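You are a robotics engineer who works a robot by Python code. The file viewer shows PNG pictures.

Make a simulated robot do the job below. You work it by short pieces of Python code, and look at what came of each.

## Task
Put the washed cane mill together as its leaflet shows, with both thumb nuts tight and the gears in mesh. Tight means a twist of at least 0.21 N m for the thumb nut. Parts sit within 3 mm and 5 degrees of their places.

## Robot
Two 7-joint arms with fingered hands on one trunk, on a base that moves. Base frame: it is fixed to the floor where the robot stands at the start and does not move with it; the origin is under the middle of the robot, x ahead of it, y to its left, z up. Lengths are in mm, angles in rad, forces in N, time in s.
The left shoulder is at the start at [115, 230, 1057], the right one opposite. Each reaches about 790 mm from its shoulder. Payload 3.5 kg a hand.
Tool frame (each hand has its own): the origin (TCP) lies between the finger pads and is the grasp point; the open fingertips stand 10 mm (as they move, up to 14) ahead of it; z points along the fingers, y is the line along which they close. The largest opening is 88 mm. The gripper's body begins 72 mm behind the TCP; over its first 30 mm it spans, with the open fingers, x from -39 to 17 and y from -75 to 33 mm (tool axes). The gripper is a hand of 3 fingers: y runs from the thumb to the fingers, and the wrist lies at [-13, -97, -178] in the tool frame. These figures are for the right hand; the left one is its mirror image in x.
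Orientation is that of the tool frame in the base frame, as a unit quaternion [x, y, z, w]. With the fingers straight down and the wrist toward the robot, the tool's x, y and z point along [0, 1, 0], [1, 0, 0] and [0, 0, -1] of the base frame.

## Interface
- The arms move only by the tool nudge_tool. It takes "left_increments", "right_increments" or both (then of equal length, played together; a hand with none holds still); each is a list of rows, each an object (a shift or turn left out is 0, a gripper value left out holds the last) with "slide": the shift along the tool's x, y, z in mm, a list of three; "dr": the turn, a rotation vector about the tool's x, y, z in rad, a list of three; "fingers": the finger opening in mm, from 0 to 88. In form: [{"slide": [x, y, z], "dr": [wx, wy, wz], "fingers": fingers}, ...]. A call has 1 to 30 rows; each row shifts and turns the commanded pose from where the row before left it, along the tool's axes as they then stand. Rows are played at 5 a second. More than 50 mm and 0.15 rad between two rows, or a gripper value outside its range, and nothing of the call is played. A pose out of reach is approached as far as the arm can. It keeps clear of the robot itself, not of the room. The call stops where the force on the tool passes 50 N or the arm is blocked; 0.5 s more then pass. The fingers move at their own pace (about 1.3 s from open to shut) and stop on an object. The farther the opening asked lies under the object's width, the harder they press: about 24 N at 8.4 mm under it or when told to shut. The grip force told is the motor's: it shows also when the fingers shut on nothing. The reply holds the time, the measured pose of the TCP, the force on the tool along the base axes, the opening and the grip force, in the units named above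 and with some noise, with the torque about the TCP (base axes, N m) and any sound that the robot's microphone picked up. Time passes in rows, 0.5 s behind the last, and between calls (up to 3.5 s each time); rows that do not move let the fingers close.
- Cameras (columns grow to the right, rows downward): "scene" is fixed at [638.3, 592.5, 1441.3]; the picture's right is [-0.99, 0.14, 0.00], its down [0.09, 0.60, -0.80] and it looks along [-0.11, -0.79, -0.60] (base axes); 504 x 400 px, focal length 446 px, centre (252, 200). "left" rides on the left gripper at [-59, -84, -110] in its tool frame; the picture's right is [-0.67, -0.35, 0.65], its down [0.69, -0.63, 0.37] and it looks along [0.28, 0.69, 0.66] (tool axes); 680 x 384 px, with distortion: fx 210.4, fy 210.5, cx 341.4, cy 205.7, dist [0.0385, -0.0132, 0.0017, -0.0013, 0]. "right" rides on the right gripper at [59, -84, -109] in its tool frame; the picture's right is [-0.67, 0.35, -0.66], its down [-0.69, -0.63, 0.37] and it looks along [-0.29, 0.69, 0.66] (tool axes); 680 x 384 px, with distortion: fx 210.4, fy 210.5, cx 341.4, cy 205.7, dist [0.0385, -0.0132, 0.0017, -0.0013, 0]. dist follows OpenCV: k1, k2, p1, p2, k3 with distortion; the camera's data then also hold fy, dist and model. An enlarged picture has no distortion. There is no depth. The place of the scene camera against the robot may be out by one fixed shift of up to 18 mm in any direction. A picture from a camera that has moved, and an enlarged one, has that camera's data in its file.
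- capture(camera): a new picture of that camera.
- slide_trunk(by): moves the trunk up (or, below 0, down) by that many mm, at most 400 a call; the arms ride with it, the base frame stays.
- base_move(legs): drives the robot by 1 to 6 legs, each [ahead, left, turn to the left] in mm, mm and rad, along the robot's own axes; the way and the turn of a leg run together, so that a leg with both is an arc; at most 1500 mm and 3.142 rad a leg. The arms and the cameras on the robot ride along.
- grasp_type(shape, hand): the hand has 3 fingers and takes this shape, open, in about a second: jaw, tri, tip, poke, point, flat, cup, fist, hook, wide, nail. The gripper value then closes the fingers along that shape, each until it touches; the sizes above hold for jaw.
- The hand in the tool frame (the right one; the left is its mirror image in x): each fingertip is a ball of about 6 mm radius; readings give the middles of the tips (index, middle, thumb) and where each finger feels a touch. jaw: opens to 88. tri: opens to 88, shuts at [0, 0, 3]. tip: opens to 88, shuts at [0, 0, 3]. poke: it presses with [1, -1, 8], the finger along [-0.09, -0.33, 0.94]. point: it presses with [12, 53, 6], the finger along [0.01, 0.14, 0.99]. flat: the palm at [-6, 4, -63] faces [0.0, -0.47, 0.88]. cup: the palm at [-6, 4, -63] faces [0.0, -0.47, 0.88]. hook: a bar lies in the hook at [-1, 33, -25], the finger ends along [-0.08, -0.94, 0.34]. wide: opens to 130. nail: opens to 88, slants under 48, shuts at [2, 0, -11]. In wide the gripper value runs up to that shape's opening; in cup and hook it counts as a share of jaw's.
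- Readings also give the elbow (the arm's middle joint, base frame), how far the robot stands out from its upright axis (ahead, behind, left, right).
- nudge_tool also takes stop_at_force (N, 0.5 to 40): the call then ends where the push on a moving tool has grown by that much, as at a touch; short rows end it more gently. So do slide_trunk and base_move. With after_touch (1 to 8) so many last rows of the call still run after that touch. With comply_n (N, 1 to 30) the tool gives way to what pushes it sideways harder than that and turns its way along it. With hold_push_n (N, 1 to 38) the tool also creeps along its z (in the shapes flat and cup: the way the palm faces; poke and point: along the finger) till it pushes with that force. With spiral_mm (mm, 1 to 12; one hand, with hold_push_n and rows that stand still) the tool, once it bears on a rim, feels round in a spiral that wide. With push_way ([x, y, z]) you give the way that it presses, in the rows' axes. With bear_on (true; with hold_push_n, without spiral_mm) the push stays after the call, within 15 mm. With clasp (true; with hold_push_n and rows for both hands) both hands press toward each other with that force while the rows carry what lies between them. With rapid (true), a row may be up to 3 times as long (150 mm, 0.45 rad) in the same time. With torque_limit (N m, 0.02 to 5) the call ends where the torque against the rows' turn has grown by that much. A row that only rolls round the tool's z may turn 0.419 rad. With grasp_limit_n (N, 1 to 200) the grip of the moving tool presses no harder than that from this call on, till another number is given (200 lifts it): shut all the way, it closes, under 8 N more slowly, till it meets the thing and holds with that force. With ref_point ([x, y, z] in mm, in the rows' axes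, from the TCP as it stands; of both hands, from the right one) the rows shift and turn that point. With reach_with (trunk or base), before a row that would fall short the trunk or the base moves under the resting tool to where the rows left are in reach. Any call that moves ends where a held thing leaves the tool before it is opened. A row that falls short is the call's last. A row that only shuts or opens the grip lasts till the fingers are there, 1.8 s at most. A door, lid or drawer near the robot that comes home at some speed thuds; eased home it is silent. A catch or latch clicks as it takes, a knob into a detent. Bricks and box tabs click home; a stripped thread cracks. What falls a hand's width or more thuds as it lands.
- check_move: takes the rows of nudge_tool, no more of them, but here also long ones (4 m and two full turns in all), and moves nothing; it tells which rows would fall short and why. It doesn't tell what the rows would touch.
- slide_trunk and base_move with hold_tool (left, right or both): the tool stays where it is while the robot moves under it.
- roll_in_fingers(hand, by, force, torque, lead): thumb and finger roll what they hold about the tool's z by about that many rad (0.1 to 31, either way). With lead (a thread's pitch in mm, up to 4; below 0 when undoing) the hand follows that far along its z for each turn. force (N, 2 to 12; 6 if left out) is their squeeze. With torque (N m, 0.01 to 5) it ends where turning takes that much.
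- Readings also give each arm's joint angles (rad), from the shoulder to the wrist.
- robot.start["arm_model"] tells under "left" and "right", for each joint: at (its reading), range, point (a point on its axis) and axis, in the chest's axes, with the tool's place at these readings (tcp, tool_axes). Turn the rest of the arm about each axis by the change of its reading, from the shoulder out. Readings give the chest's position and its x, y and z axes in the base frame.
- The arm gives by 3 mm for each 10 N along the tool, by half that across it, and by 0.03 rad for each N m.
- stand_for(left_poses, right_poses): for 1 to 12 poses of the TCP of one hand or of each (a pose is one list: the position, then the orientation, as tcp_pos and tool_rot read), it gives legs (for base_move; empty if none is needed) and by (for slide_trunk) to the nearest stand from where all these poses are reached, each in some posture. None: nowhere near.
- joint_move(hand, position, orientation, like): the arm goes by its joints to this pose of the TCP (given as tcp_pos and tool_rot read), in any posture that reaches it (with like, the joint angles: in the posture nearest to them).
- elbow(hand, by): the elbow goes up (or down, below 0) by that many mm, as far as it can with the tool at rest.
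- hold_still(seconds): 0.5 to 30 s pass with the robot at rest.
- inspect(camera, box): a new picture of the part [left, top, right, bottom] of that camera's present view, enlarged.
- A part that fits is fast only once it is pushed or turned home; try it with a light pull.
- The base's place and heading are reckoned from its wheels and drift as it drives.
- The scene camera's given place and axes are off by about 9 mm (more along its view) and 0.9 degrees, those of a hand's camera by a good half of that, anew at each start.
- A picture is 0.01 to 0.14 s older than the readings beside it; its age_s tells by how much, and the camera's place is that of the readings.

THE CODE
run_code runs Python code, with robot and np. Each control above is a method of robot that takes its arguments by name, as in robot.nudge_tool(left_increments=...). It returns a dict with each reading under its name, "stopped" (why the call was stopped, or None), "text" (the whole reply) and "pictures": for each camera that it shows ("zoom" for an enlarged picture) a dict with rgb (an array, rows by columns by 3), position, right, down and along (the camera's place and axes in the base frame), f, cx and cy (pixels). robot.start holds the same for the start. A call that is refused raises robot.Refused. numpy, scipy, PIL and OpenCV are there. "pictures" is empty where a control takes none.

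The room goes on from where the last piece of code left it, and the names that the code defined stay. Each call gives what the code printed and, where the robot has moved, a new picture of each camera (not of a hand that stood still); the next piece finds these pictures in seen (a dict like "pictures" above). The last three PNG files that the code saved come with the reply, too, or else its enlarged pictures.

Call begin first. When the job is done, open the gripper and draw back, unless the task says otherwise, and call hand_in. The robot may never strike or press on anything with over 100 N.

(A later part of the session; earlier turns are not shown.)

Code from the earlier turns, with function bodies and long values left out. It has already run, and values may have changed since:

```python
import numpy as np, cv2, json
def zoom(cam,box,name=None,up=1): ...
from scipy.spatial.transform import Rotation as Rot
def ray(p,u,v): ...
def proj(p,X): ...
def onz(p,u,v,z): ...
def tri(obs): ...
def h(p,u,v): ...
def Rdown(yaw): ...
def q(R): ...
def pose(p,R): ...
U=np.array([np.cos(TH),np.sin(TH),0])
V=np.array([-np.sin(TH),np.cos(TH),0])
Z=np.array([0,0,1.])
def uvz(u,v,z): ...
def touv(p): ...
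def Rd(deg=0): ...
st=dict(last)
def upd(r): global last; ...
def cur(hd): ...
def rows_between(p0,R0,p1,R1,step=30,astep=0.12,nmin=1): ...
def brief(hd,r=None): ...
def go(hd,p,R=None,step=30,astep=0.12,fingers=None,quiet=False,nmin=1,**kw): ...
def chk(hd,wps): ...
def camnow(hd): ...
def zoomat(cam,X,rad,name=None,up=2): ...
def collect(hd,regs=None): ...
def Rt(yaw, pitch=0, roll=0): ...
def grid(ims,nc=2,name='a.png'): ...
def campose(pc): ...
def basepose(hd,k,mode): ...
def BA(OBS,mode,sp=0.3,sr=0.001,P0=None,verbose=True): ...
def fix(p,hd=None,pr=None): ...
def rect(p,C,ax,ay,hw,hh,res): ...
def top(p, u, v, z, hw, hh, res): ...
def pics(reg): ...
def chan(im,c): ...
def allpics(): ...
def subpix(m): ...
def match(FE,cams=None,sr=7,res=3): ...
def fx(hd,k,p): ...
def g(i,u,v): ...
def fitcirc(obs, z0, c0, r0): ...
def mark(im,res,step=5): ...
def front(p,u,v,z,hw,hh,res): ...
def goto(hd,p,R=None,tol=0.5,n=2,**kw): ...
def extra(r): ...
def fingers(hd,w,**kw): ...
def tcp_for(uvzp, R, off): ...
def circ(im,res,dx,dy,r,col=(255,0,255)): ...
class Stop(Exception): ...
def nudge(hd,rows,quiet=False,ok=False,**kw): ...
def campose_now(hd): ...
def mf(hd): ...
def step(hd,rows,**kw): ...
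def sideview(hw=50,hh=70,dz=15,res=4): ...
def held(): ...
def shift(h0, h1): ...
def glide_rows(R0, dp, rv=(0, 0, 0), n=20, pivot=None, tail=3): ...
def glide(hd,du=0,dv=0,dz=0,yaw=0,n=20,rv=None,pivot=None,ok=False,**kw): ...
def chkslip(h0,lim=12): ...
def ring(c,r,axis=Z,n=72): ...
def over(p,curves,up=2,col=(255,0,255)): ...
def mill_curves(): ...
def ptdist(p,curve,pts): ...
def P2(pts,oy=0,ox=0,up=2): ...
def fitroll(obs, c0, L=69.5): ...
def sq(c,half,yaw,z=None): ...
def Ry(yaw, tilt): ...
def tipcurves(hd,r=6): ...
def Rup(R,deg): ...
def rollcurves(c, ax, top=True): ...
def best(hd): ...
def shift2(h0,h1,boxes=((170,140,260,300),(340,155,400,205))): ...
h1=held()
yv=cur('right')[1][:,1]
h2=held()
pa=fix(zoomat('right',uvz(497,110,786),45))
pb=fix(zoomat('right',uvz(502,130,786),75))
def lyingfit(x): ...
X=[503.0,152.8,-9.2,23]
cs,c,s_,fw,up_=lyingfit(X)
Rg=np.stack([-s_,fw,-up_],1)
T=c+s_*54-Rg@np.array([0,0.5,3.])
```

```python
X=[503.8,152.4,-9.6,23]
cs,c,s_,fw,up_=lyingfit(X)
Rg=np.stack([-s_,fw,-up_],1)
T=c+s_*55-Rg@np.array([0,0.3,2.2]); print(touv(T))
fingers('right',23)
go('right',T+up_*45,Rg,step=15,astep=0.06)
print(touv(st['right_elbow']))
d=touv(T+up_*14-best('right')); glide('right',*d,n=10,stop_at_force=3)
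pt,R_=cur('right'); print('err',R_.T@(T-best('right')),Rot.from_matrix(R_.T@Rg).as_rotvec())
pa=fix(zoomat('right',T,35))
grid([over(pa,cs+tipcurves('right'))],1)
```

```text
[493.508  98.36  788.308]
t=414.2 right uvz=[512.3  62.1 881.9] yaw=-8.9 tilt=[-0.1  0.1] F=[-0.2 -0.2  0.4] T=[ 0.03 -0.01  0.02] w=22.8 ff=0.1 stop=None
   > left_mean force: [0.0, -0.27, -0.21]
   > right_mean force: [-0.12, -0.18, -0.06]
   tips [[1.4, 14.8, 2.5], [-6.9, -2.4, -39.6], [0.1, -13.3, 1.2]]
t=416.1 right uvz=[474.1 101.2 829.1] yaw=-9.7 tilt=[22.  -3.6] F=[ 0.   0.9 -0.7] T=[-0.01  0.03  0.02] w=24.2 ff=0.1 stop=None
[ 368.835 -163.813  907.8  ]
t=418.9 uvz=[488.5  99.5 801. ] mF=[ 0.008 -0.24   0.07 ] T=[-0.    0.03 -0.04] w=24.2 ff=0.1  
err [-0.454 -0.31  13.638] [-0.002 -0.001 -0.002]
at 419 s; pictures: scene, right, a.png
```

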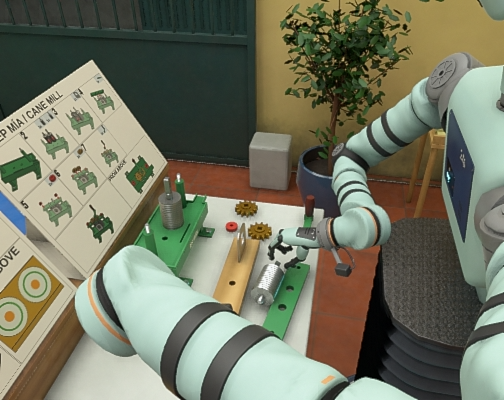

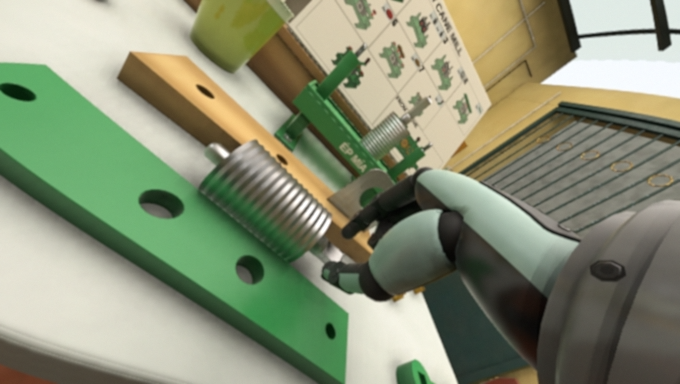

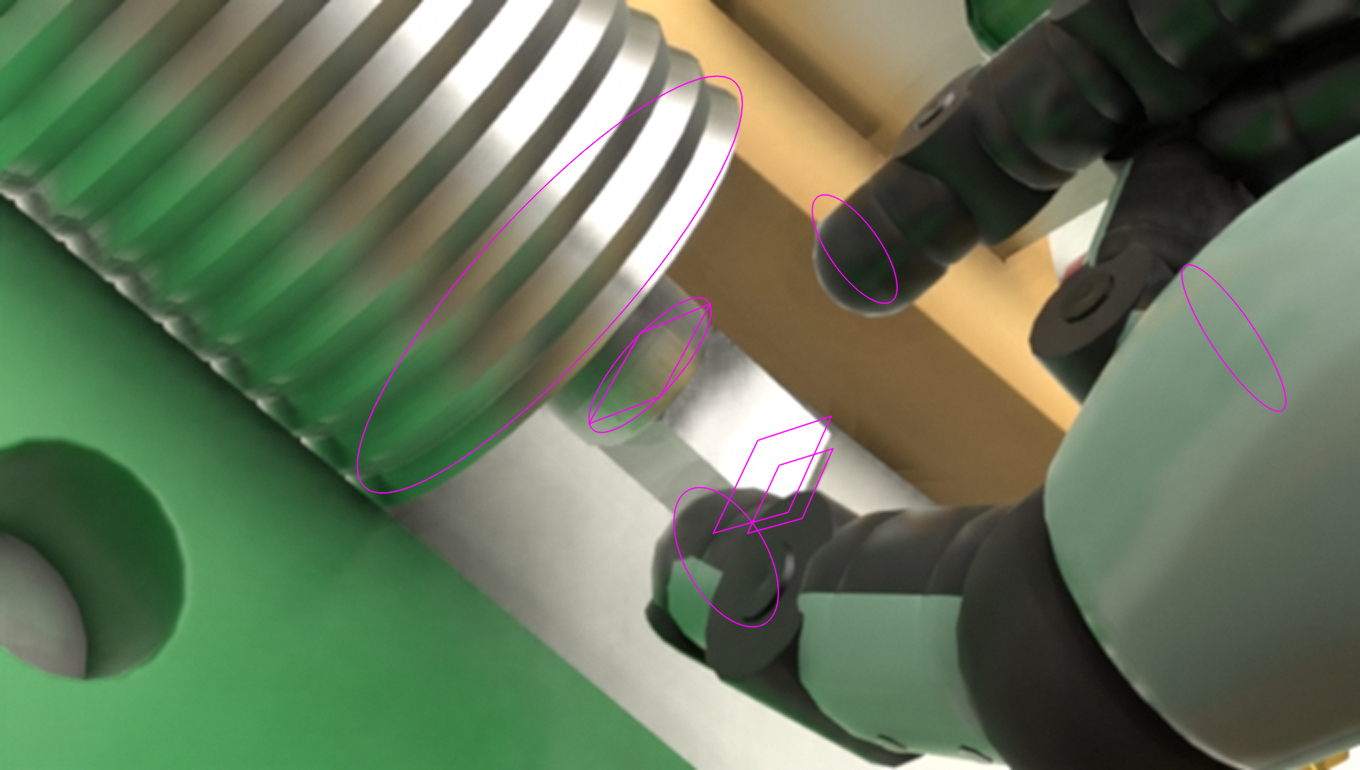

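```python
r=upd(robot.elbow(hand='right',by=130)); extra(r); print(touv(st['right_elbow']),st['right_joint angles'])
e=cur('right')[1].T@(T-best('right')); print('err',e)
d=touv(T-best('right')); glide('right',*d,n=8,stop_at_force=3)
print('err',cur('right')[1].T@(T-best('right')))
pa=fix(zoomat('right',T,35))
step('right',[{'fingers':15},{},{}])
r=step('right',[{'fingers':0},{},{},{}]); print(r.get('right_touch'),r['right_fingertips'])
pb=fix(zoomat('right',T,35))
grid([over(pa,cs+tipcurves('right')),over(pb,cs+tipcurves('right'))],1)
```

```text
> right hand out of reach, approached as far as the arm can: row 1
[ 408.56  -164.766  946.4  ] [1.007, 0.499, -1.559, 2.192, 0.96, -2.702, 3.0]
err [ 0.09  -0.323 13.761]
t=422.2 uvz=[492.9  97.8 788.4] mF=[0.274 0.157 0.11 ] T=[0.02 0.01 0.  ] w=24.2 ff=0.0  
err [ 0.277 -0.183  0.104]
t=423.9 uvz=[492.8  98.  788.6] mF=[-0.053 -0.092  0.27 ] T=[-0.01 -0.04  0.  ] w=13.8 ff=1.4  
t=425.1 uvz=[492.9  97.6 788.2] mF=[-0.42  -0.566  0.38 ] T=[-0.01 -0.03 -0.03] w=11.4 ff=23.5  
[[0.4, 6.5, 1.3], None, [0.0, -4.0, 1.4]] [[0.6, 8.7, 1.9], [-6.7, -2.4, -49.8], [0.0, -8.1, 0.9]]
at 425 s; pictures: scene, right, a.png
```

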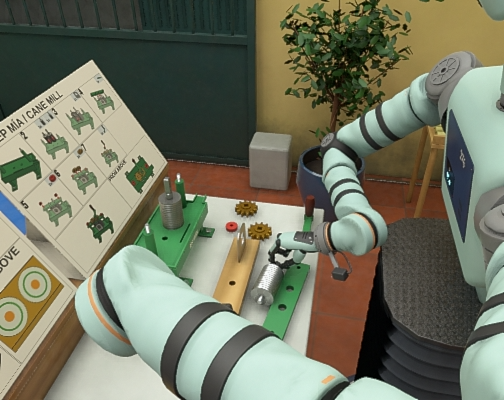

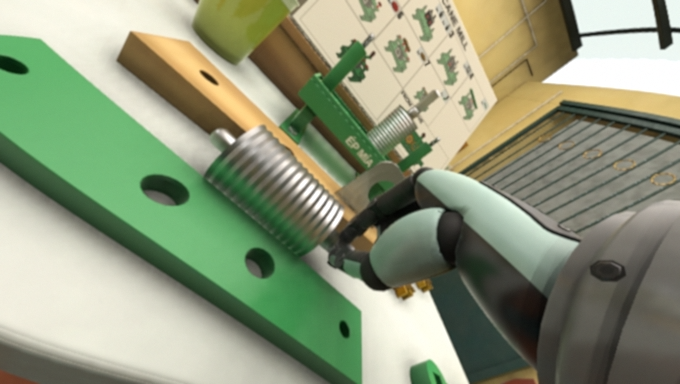

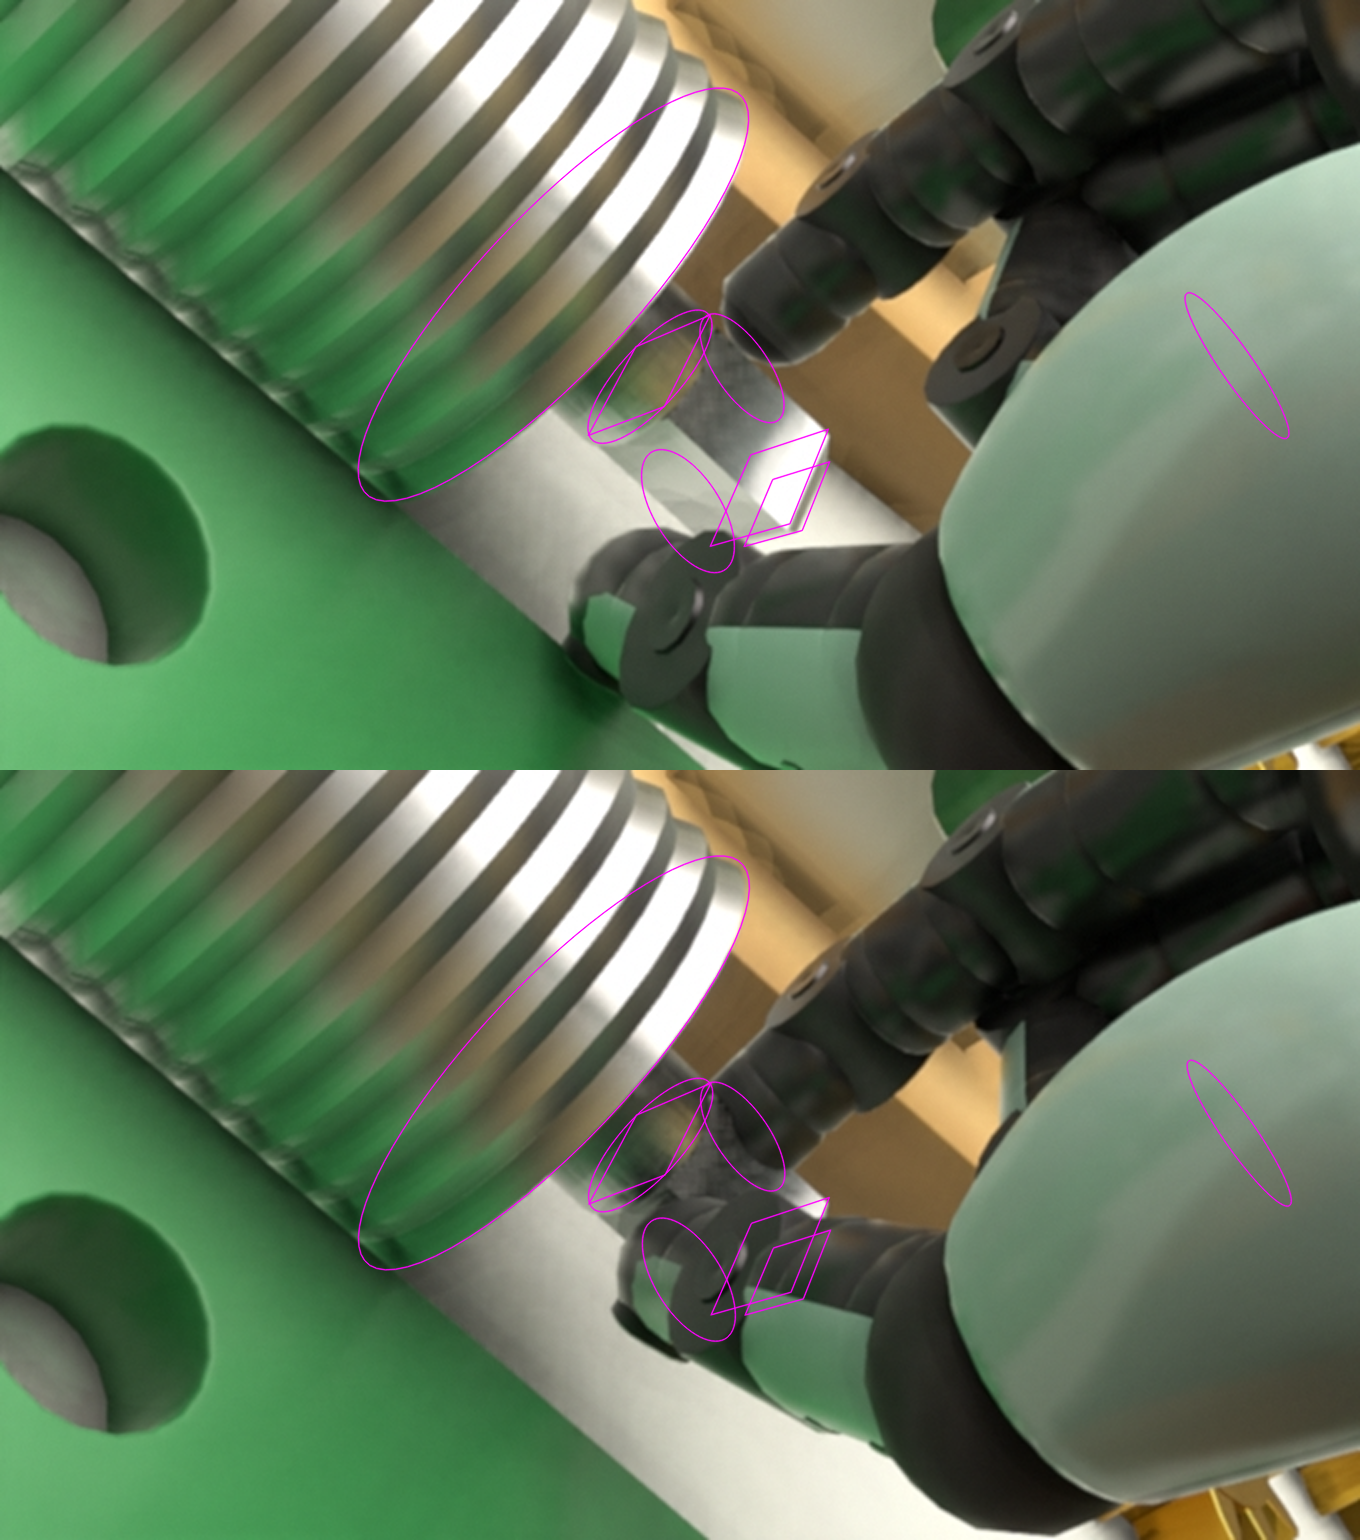

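```python
n_=np.cross(Z,s_); d=touv(n_*9.4)
r=glide('right',d[0],d[1],0.5,rv=-s_*np.radians(23),pivot=(0,0.8,2.2),n=20); extra(r); brief('right'); print(touv(st['right_elbow']),st['right_joint angles'])
X=[503.8+d[0],152.4+d[1],-9.6,0]
cs,c,s_,fw,up_=lyingfit(X)
pt,R_=cur('right')
pa=fix(zoomat('right',pt-s_*30,60)); pb=fix(zoomat('left',pt-s_*30,70))
grid([over(pa,cs+tipcurves('right')),over(pb,cs)],1)
```

```text
t=430.0 uvz=[502.8  95.6 787.3] mF=[0.913 1.166 1.73 ] T=[ 0.01 -0.03  0.  ] w=11.5 ff=23.9  
   > left_mean force: [0.11, 0.22, 0.34]
   > right_mean force: [1.24, 0.81, 1.73]
   > right_touch: [[0.9, 7.5, 2.0], -, [1.9, -3.7, 1.1]]
t=430.0 right uvz=[502.8  95.6 787.3] yaw=-9.9 tilt=[ 0.1 -0.1] F=[1.3 1.7 1.2] T=[ 0.01 -0.03  0.  ] w=11.5 ff=23.9 stop=None
[ 371.83  -182.547  921.   ] [0.817, 0.515, -1.119, 2.133, 1.019, -2.334, 2.398]
at 430 s; pictures: scene, right, a.png
```

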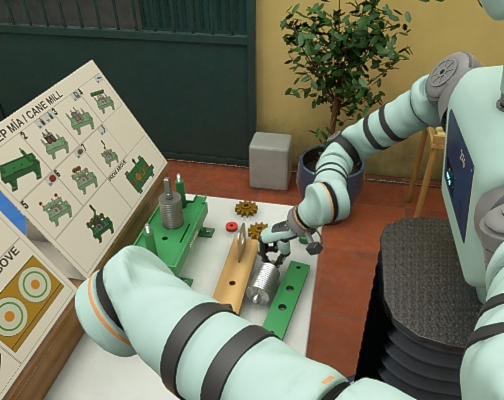

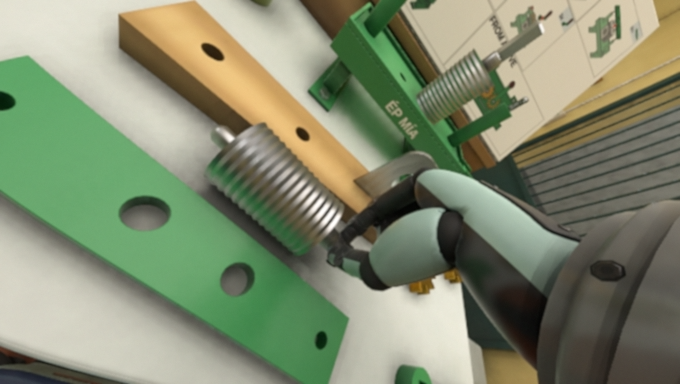

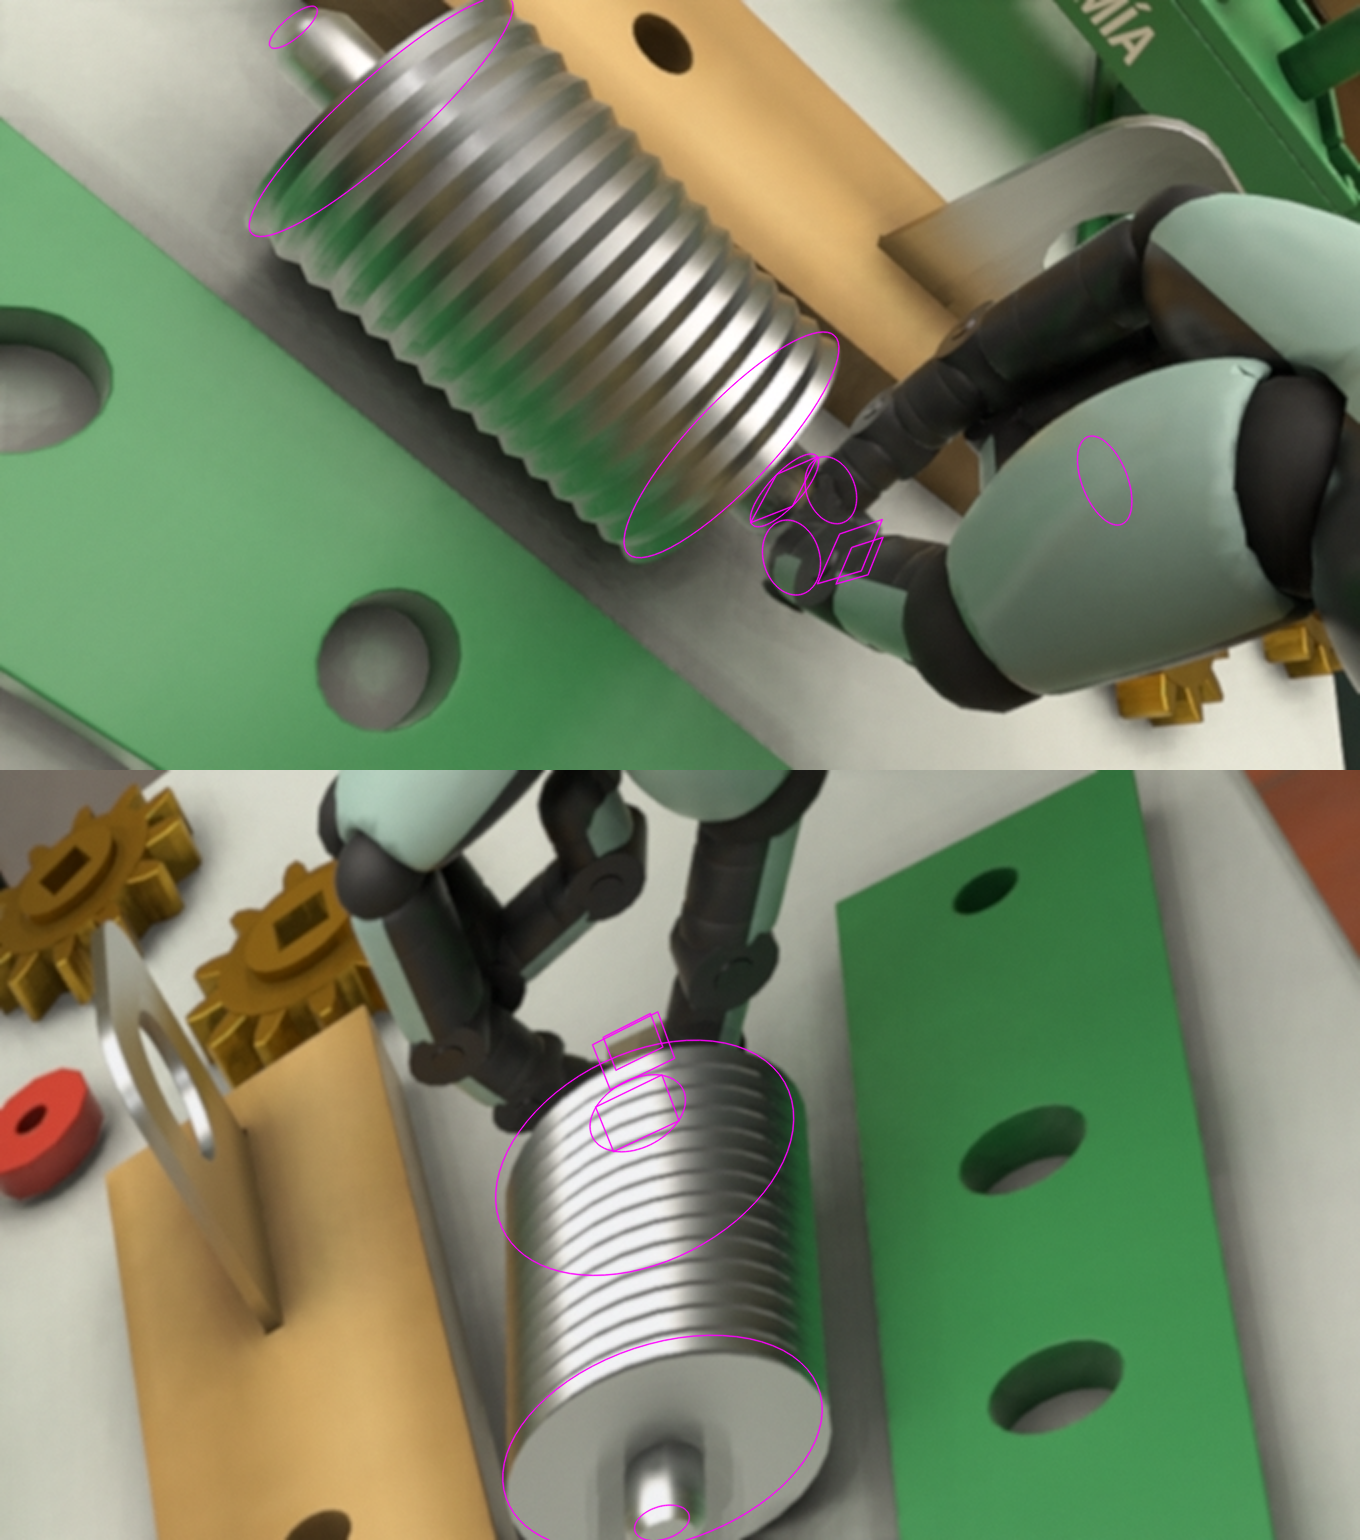

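```python
step('right',[{'fingers':17},{},{}])
glide('right',dz=-0.5,dv=0.5,n=2)
pt,R_=cur('right'); print(touv(best('right')))
pa=fix(zoomat('right',pt,35))
r=step('right',[{'fingers':0},{},{},{}]); print(r.get('right_touch'),r['right_fingertips'])
r=glide('right',dz=7,n=6); print(r.get('right_touch'))
pt,R_=cur('right')
pb=fix(zoomat('right',pt,35))
grid([over(pa,cs),over(pb,tipcurves('right'))],1)
```

```text
t=431.5 uvz=[502.4  95.6 786.8] mF=[-0.159  0.685  0.36 ] T=[ 0.   -0.03 -0.02] w=19.5 ff=3.7  
t=432.3 uvz=[502.6  95.8 787.1] mF=None T=[0.03 0.02 0.01] w=18.7 ff=0.1 stopped in row 2 (right hand): the held thing left the tool; the commanded pose is now the measured one 
Traceback (most recent call last):
  File "code69", line 2, in <module>
    glide('right',dz=-0.5,dv=0.5,n=2)
    ~~~~~^^^^^^^^^^^^^^^^^^^^^^^^^^^^
  File "code37", line 12, in glide
    if r['stopped'] and not ok: raise Stop(r['stopped'])
                                ^^^^^^^^^^^^^^^^^^^^^^^^
Stop: stopped in row 2 (right hand): the held thing left the tool; the commanded pose is now the measured one
at 432 s; pictures: scene, right
```

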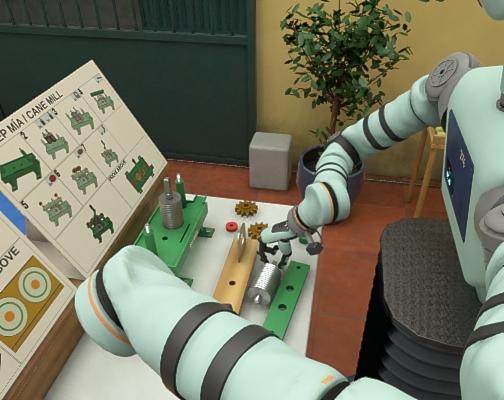

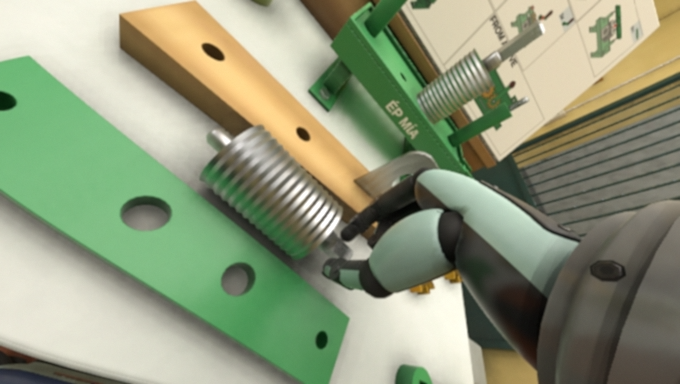

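```python
upd(robot.hold_still(seconds=1))
pt,R_=cur('right'); print(touv(best('right')),st['right_fingertips'])
pa=fix(zoomat('right',pt,35)); pb=fix(zoomat('right',pt-s_*45,55))
grid([over(pa,cs+tipcurves('right')),over(pb,cs)],1)
```

```text
[502.681  95.693 787.512] [[-0.2, 15.2, 3.0], [-7.0, -2.8, -40.2], [0.4, -16.0, 1.6]]
at 433 s; pictures: scene, a.png
```

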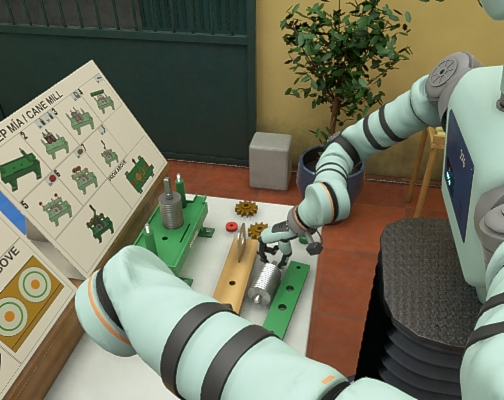

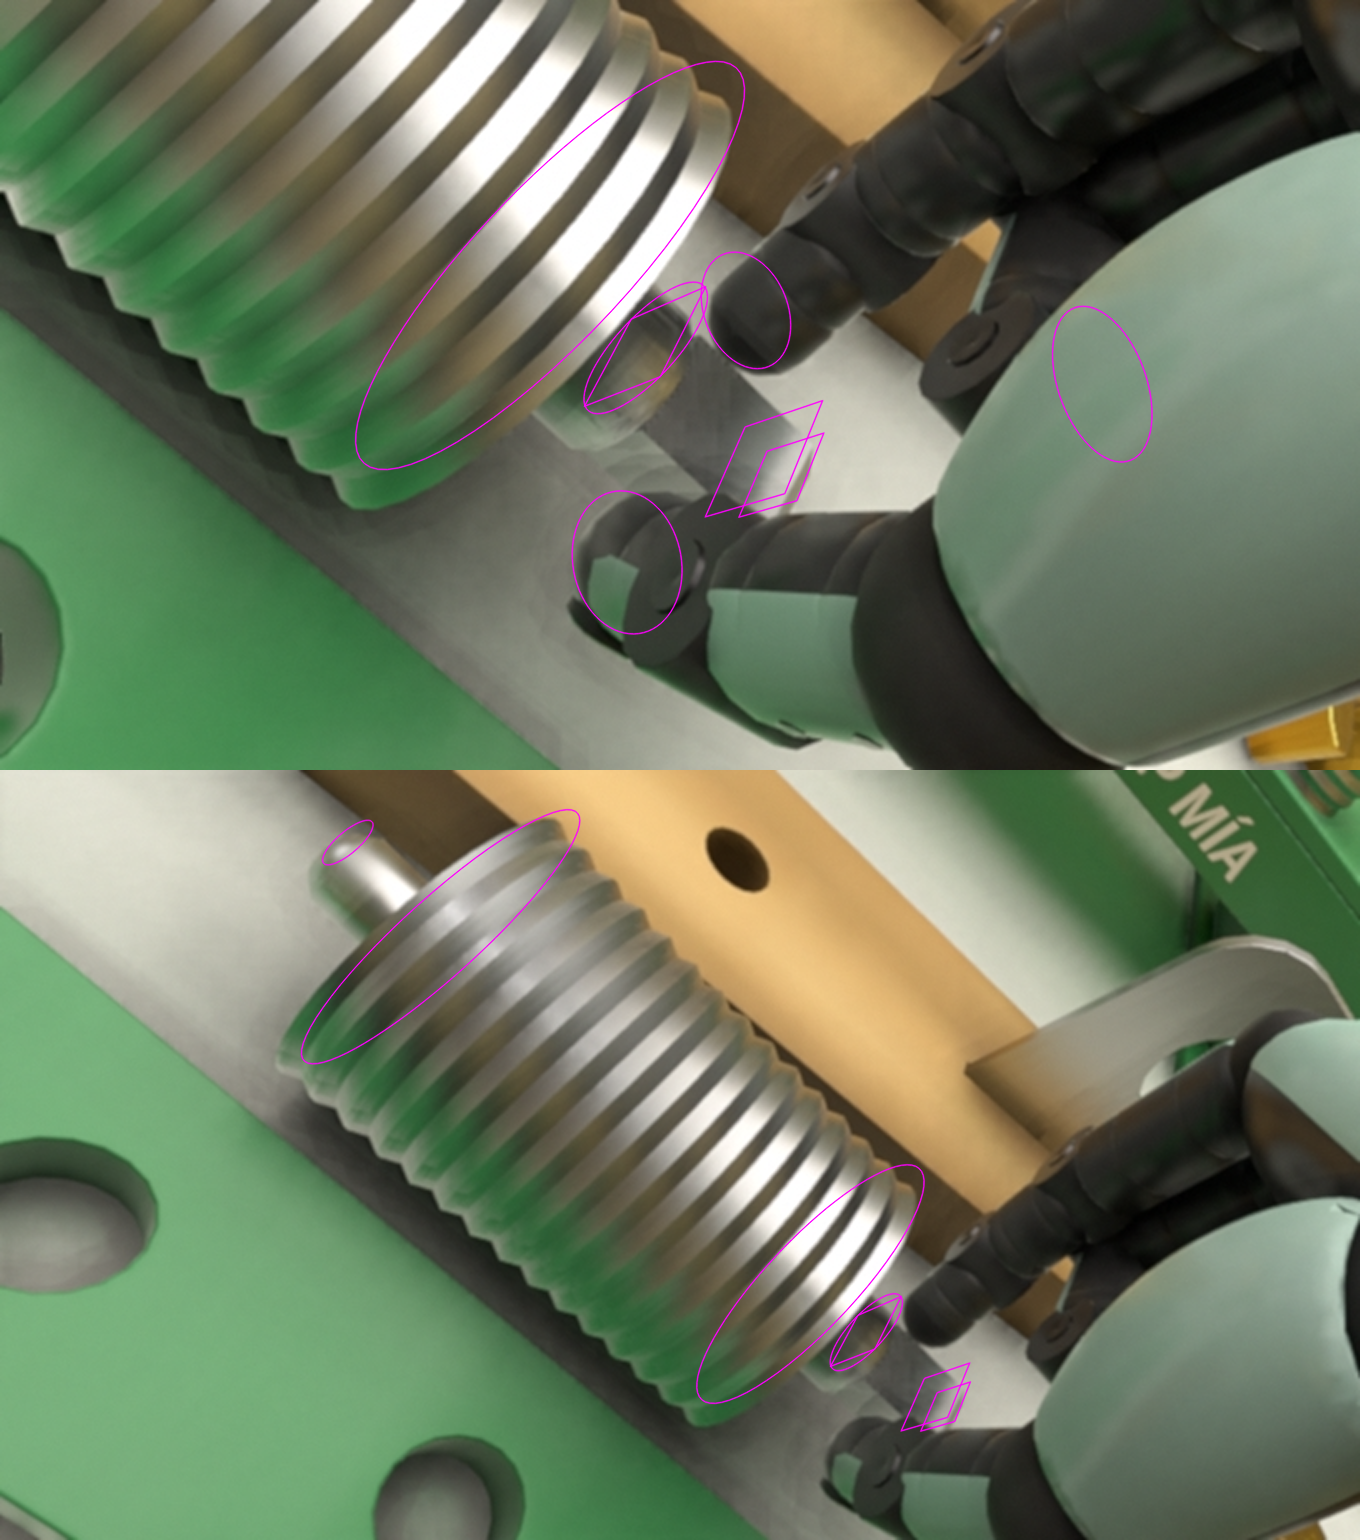

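```python
glide('right',du=-1.2,dv=0.5,n=2)
r=step('right',[{'fingers':0},{},{},{}]); print(r.get('right_touch'),r['right_fingertips'])
r=glide('right',du=0.5,dz=8,n=6); print(r.get('right_touch'))
pt,R_=cur('right')
P1=pt-s_*89; P1[2]=762.5
r=glide('right',yaw=9,pivot=R_.T@(P1-pt),n=14); print(r.get('right_touch')); brief('right')
pt,R_=cur('right'); print(touv(st['right_elbow']),touv(P1))
pa=fix(zoomat('right',pt+V*45,60)); pb=fix(zoomat('left',pt+V*45,70))
grid([pa['rgb'],pb['rgb'],held()],2)
```

```text
t=434.3 uvz=[500.9  96.4 788.3] mF=[ 0.046 -0.354  0.07 ] T=[ 0.01  0.01 -0.03] w=19.2 ff=0.0  
t=435.8 uvz=[501.1  96.3 788. ] mF=[ 0.613 -0.436  0.12 ] T=[ 0.01 -0.07  0.01] w=6.6 ff=24.1  
[[0.9, 5.2, 3.2], None, [0.5, -5.7, 1.4]] [[1.3, 7.5, 2.1], [-7.2, -2.5, -45.2], [0.7, -10.6, 2.5]]
t=437.9 uvz=[500.9  95.  794.5] mF=[ 0.388  2.118 -4.7  ] T=[ 0.01 -0.02 -0.01] w=6.4 ff=24.0  
[[1.7, 4.8, 2.5], None, [1.4, -6.9, 2.0]]
t=441.4 uvz=[515.2  95.1 795.5] mF=[ 0.813 -0.991 -3.56 ] T=[-0.03 -0.02 -0.07] w=5.9 ff=24.2  
[[1.8, 5.6, 3.2], None, [0.1, -5.9, 0.5]]
t=441.4 right uvz=[515.2  95.1 795.5] yaw=-0.7 tilt=[-0.2  0.1] F=[ 1.  -0.7 -4.1] T=[-0.03 -0.02 -0.07] w=5.9 ff=24.2 stop=None
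[ 385.7   -200.643  938.6  ] [515.732 182.782 762.5  ]
at 441 s; pictures: scene, right, a.png
```

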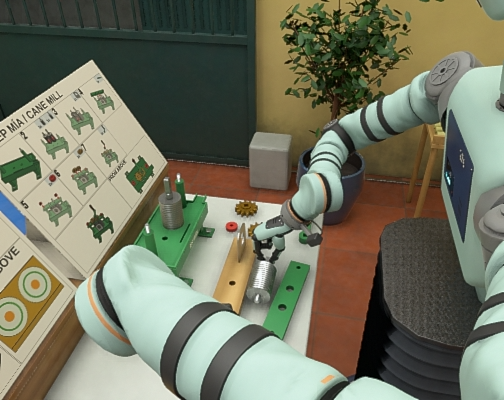

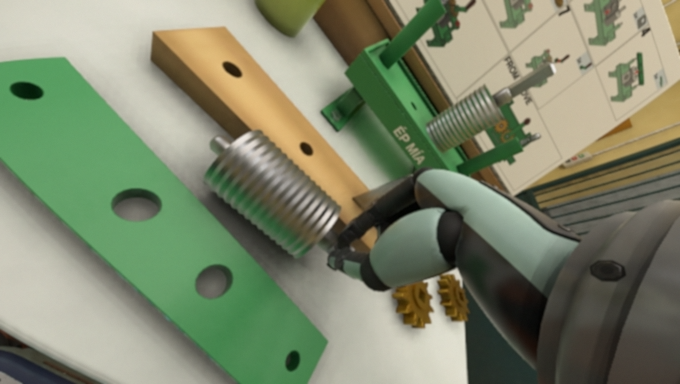

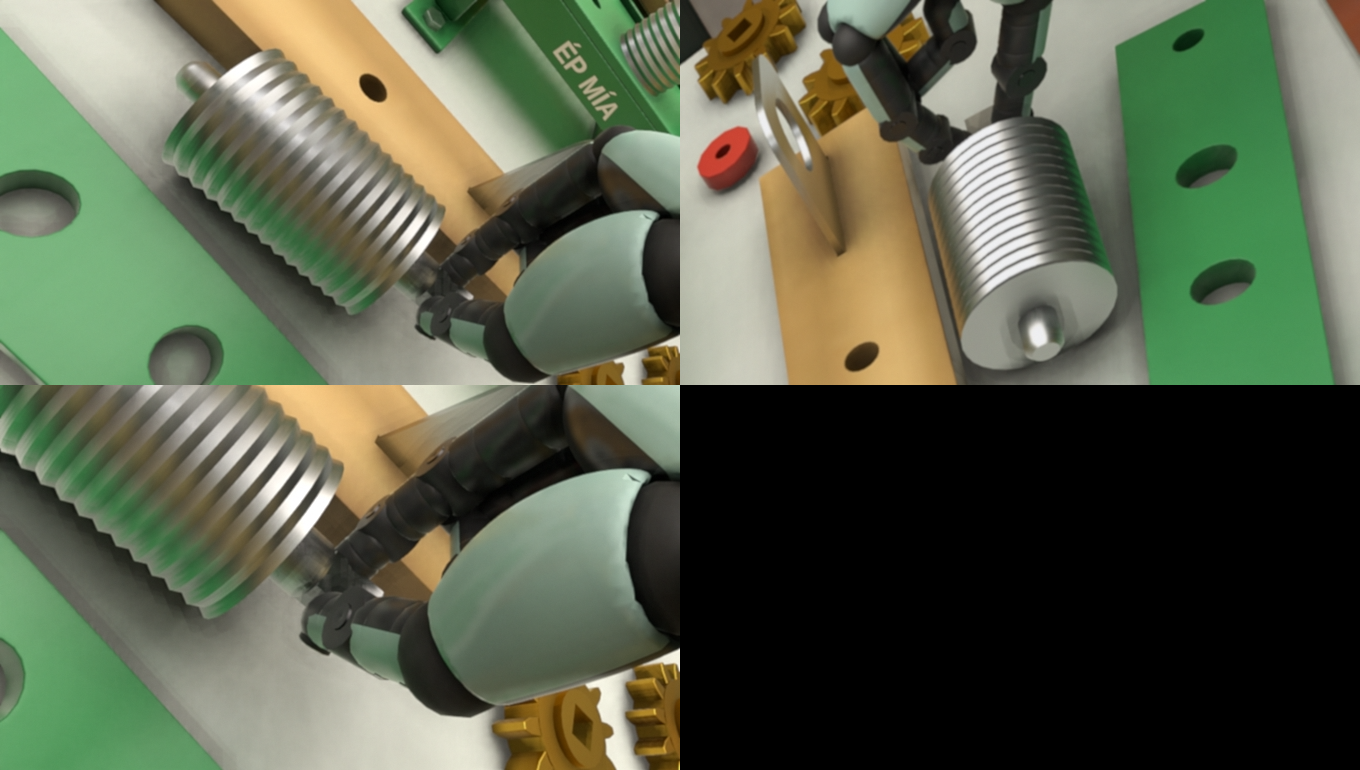

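```python
Lp=88.5
def arc(th):
    t=np.radians(th)
    if th<=51: return Lp*np.cos(t)-24*np.sin(t), Lp*np.sin(t)+24*np.cos(t)
    return -25.6+(Lp+16)*np.cos(t)-4*np.sin(t), (Lp+16)*np.sin(t)+4*np.cos(t)
sdir=-cur('right')[1][:,0]; sdir[2]=0; sdir/=np.linalg.norm(sdir)
def arcmove(t0,t1,n=14):
    R0=cur('right')[1]; x=np.linspace(0,1,n+1); x=x-np.sin(2*np.pi*x)/(2*np.pi)*0.8
    P=[sdir*arc(t)[0]+Z*arc(t)[1] for t in t0+(t1-t0)*x]
    rows=[{'slide':[float(a) for a in R0.T@(P[i+1]-P[i])]} for i in range(n)]+[{}]*3
    r=step('right',rows); print('    ',t1,r.get('right_touch'))
    if r['stopped']: raise Stop(r['stopped'])
ims=[]
for t0,t1 in((4.4,20),(20,35),(35,48)):
    arcmove(t0,t1); ims.append(held())
pt,R_=cur('right'); pb=fix(zoomat('left',pt+V*30-Z*30,75)); print(touv(st['right_elbow']))
grid(ims+[pb['rgb']],2)
```

```text
t=444.9 uvz=[515.6 106.1 819.1] mF=[-0.001  0.591 -4.21 ] T=[-0.04 -0.01 -0.01] w=5.9 ff=24.0  
     20 [[1.6, 5.0, 2.6], None, [0.6, -6.6, 1.3]]
t=448.4 uvz=[515.6 123.9 835.7] mF=[ 0.051  0.408 -3.11 ] T=[-0.08 -0.06  0.  ] w=5.9 ff=24.7  
     35 [[1.7, 4.6, 3.1], None, [0.8, -5.4, 1.9]]
t=451.9 uvz=[516.5 139.6 847.9] mF=[ 0.305  0.78  -4.13 ] T=[-0.06 -0.02  0.02] w=5.9 ff=24.3  
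     48 [[0.2, 5.0, 2.8], None, [1.8, -6.1, 1.4]]
[ 411.427 -147.735  948.5  ]
at 452 s; pictures: scene, right, a.png
```

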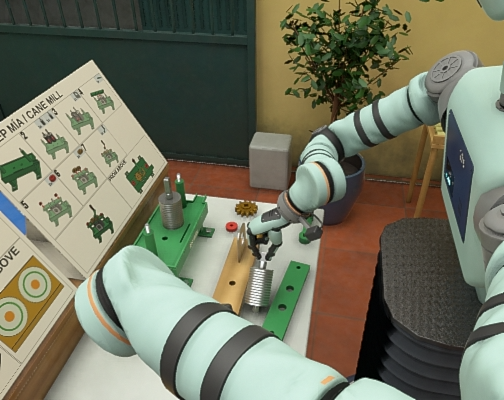

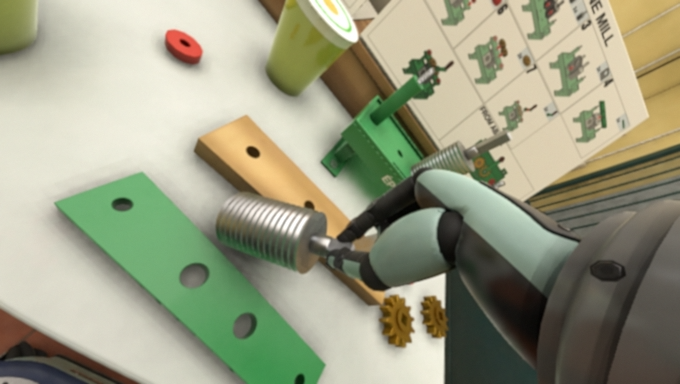

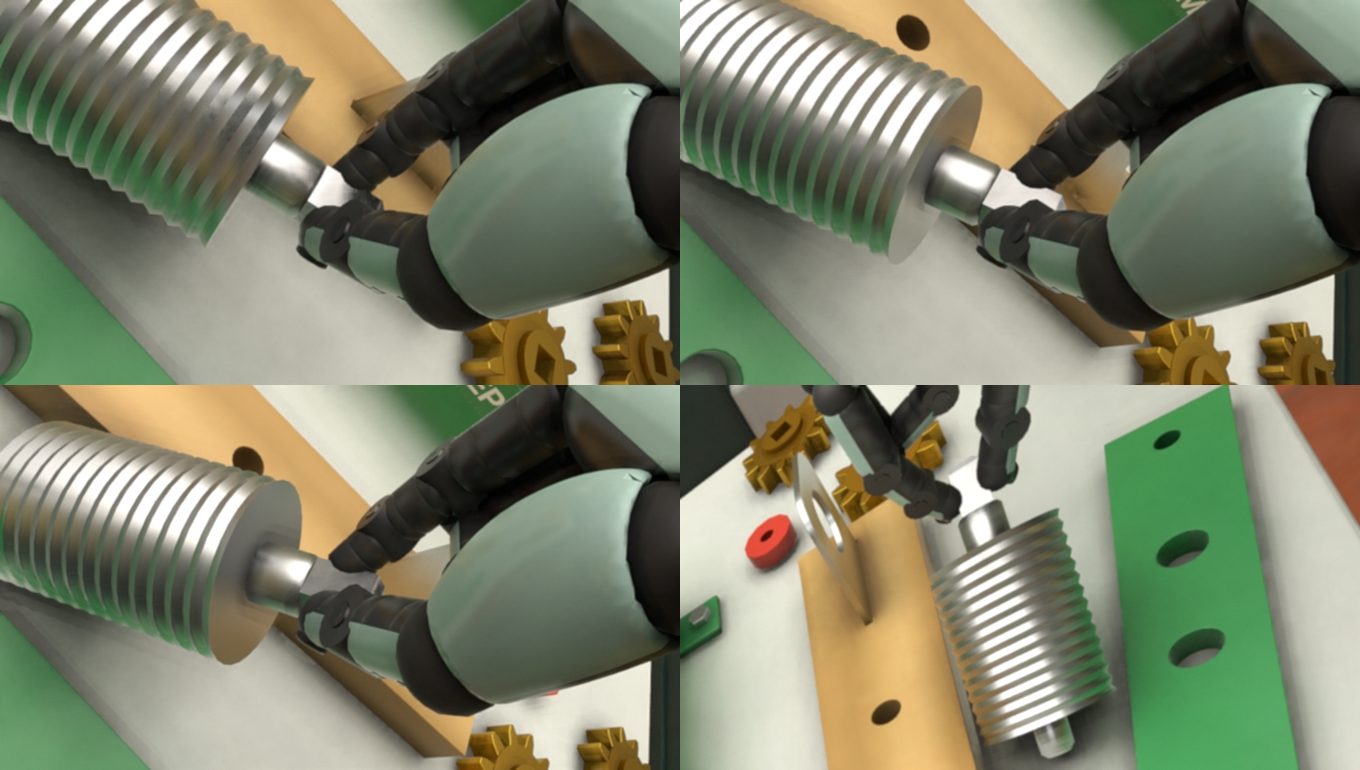

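```python
ims=[]
for t0,t1 in((48,62),(62,76),(76,89)):
    arcmove(t0,t1); ims.append(held())
    if mf('right')[2]>2: break
pt,R_=cur('right'); pb=fix(zoomat('left',pt-Z*45,75)); print(touv(st['right_elbow']))
grid(ims+[pb['rgb']],2)
```

```text
t=455.4 uvz=[515.7 161.9 860.2] mF=[ 0.264 -0.745 -4.34 ] T=[-0.05 -0.01 -0.03] w=5.9 ff=23.8  
     62 [[0.6, 5.0, 2.4], None, [0.6, -5.0, 2.2]]
t=458.9 uvz=[517.3 186.3 866.1] mF=[ 0.46  -0.699 -3.27 ] T=[-0.05 -0.03 -0.05] w=5.9 ff=24.4  
     76 [[1.9, 5.6, 3.1], None, [-1.1, -6.8, 1.8]]
t=462.4 uvz=[516.5 209.6 870.1] mF=[ 0.232 -0.618 -1.4  ] T=[-0.05 -0.05 -0.03] w=4.9 ff=23.6  
     89 [[0.4, 5.1, 3.0], None, [-0.3, -6.0, 2.0]]
[426.942 -75.062 956.9  ]
at 462 s; pictures: scene, right, a.png
```

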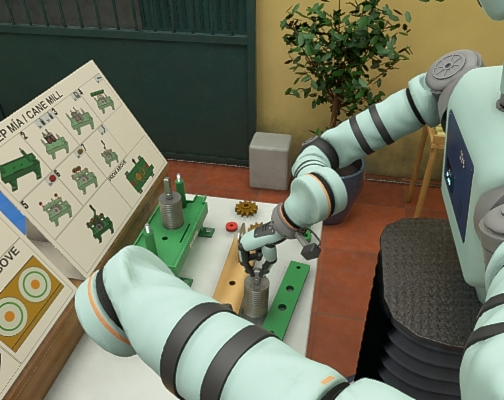

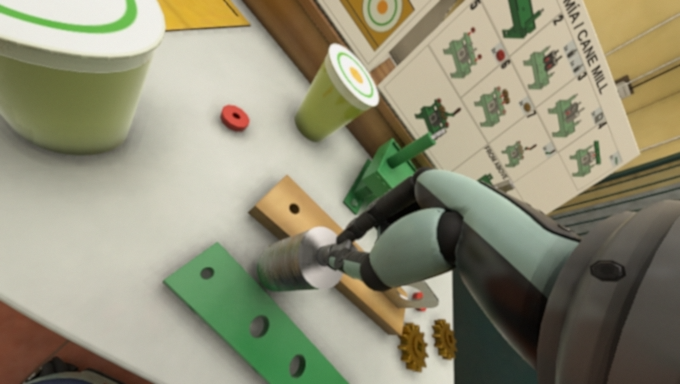

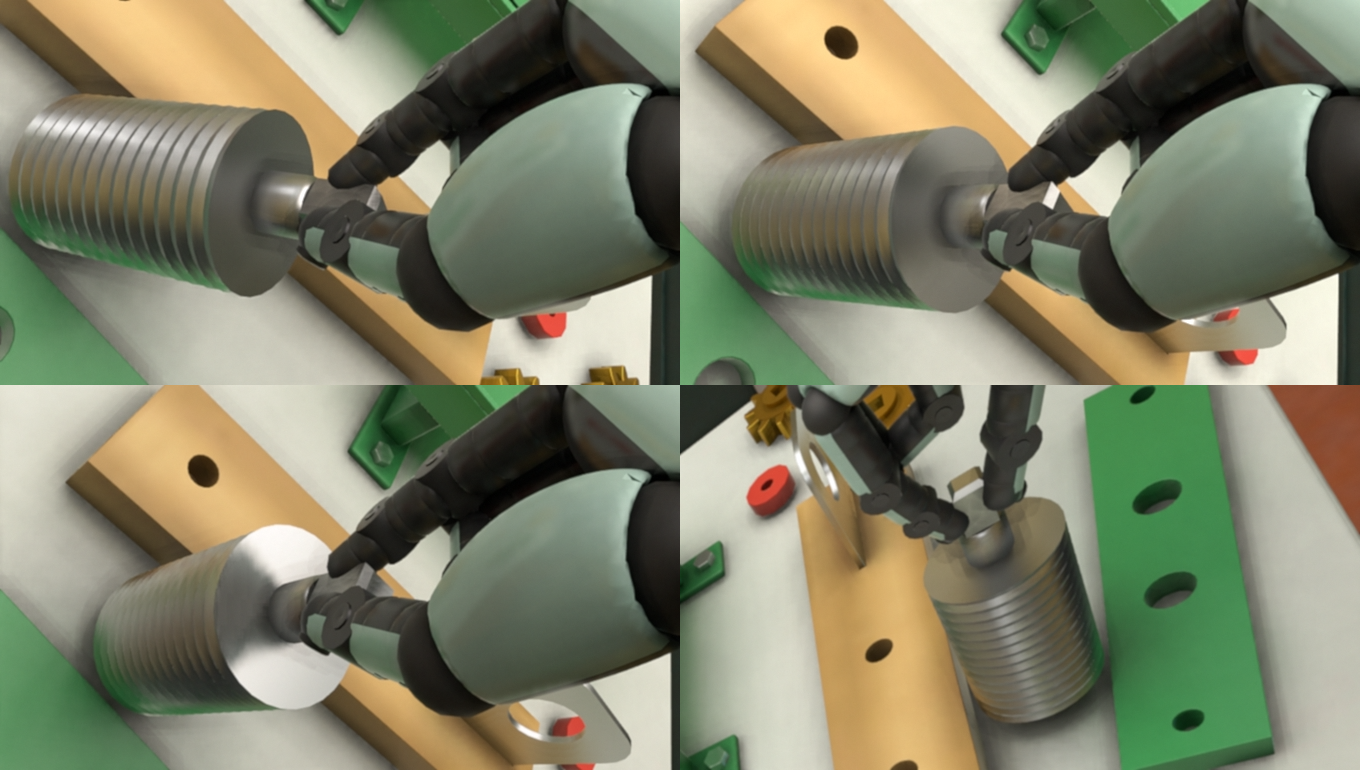

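```python
h0=held()
for i in range(3): r=glide('right',dz=3,n=4)
print(r.get('right_touch'),r['right_fingertips'],shift2(h0,held(),((200,130,290,300),(340,170,390,215))))
pt,R_=cur('right')
pa=fix(zoomat('right',pt-Z*40,52)); pb=fix(zoomat('left',pt-Z*50,70))
ptb=best('right'); rc=ptb-Z*(2.3+55)
cs=rollcurves(rc,Z)+[sq(rc+Z*66,4,-0.7),sq(rc+Z*63.5,5.5,-0.7)]
grid([over(pa,cs),over(pb,cs)],1)
```

```text
t=463.9 uvz=[517.6 210.2 871. ] mF=[ 0.109 -0.259 -9.94 ] T=[-0.07 -0.02 -0.01] w=4.4 ff=23.5  
t=465.4 uvz=[518.  208.5 874.1] mF=[-0.062 -0.159 -9.65 ] T=[-0.03 -0.    0.03] w=4.4 ff=23.6  
t=466.9 uvz=[517.2 210.1 877.5] mF=[  0.048  -0.11  -10.05 ] T=[ 0.   -0.03  0.03] w=4.4 ff=23.8  
[[0.7, 5.2, 3.4], None, [-0.5, -5.5, 1.6]] [[0.8, 8.6, 4.2], [-6.7, -2.2, -48.4], [0.0, -8.5, 2.4]] [(-5.2, 2.6, 0.96), (-2.1, 0.9, 0.93)]
at 467 s; pictures: scene, right, a.png
```

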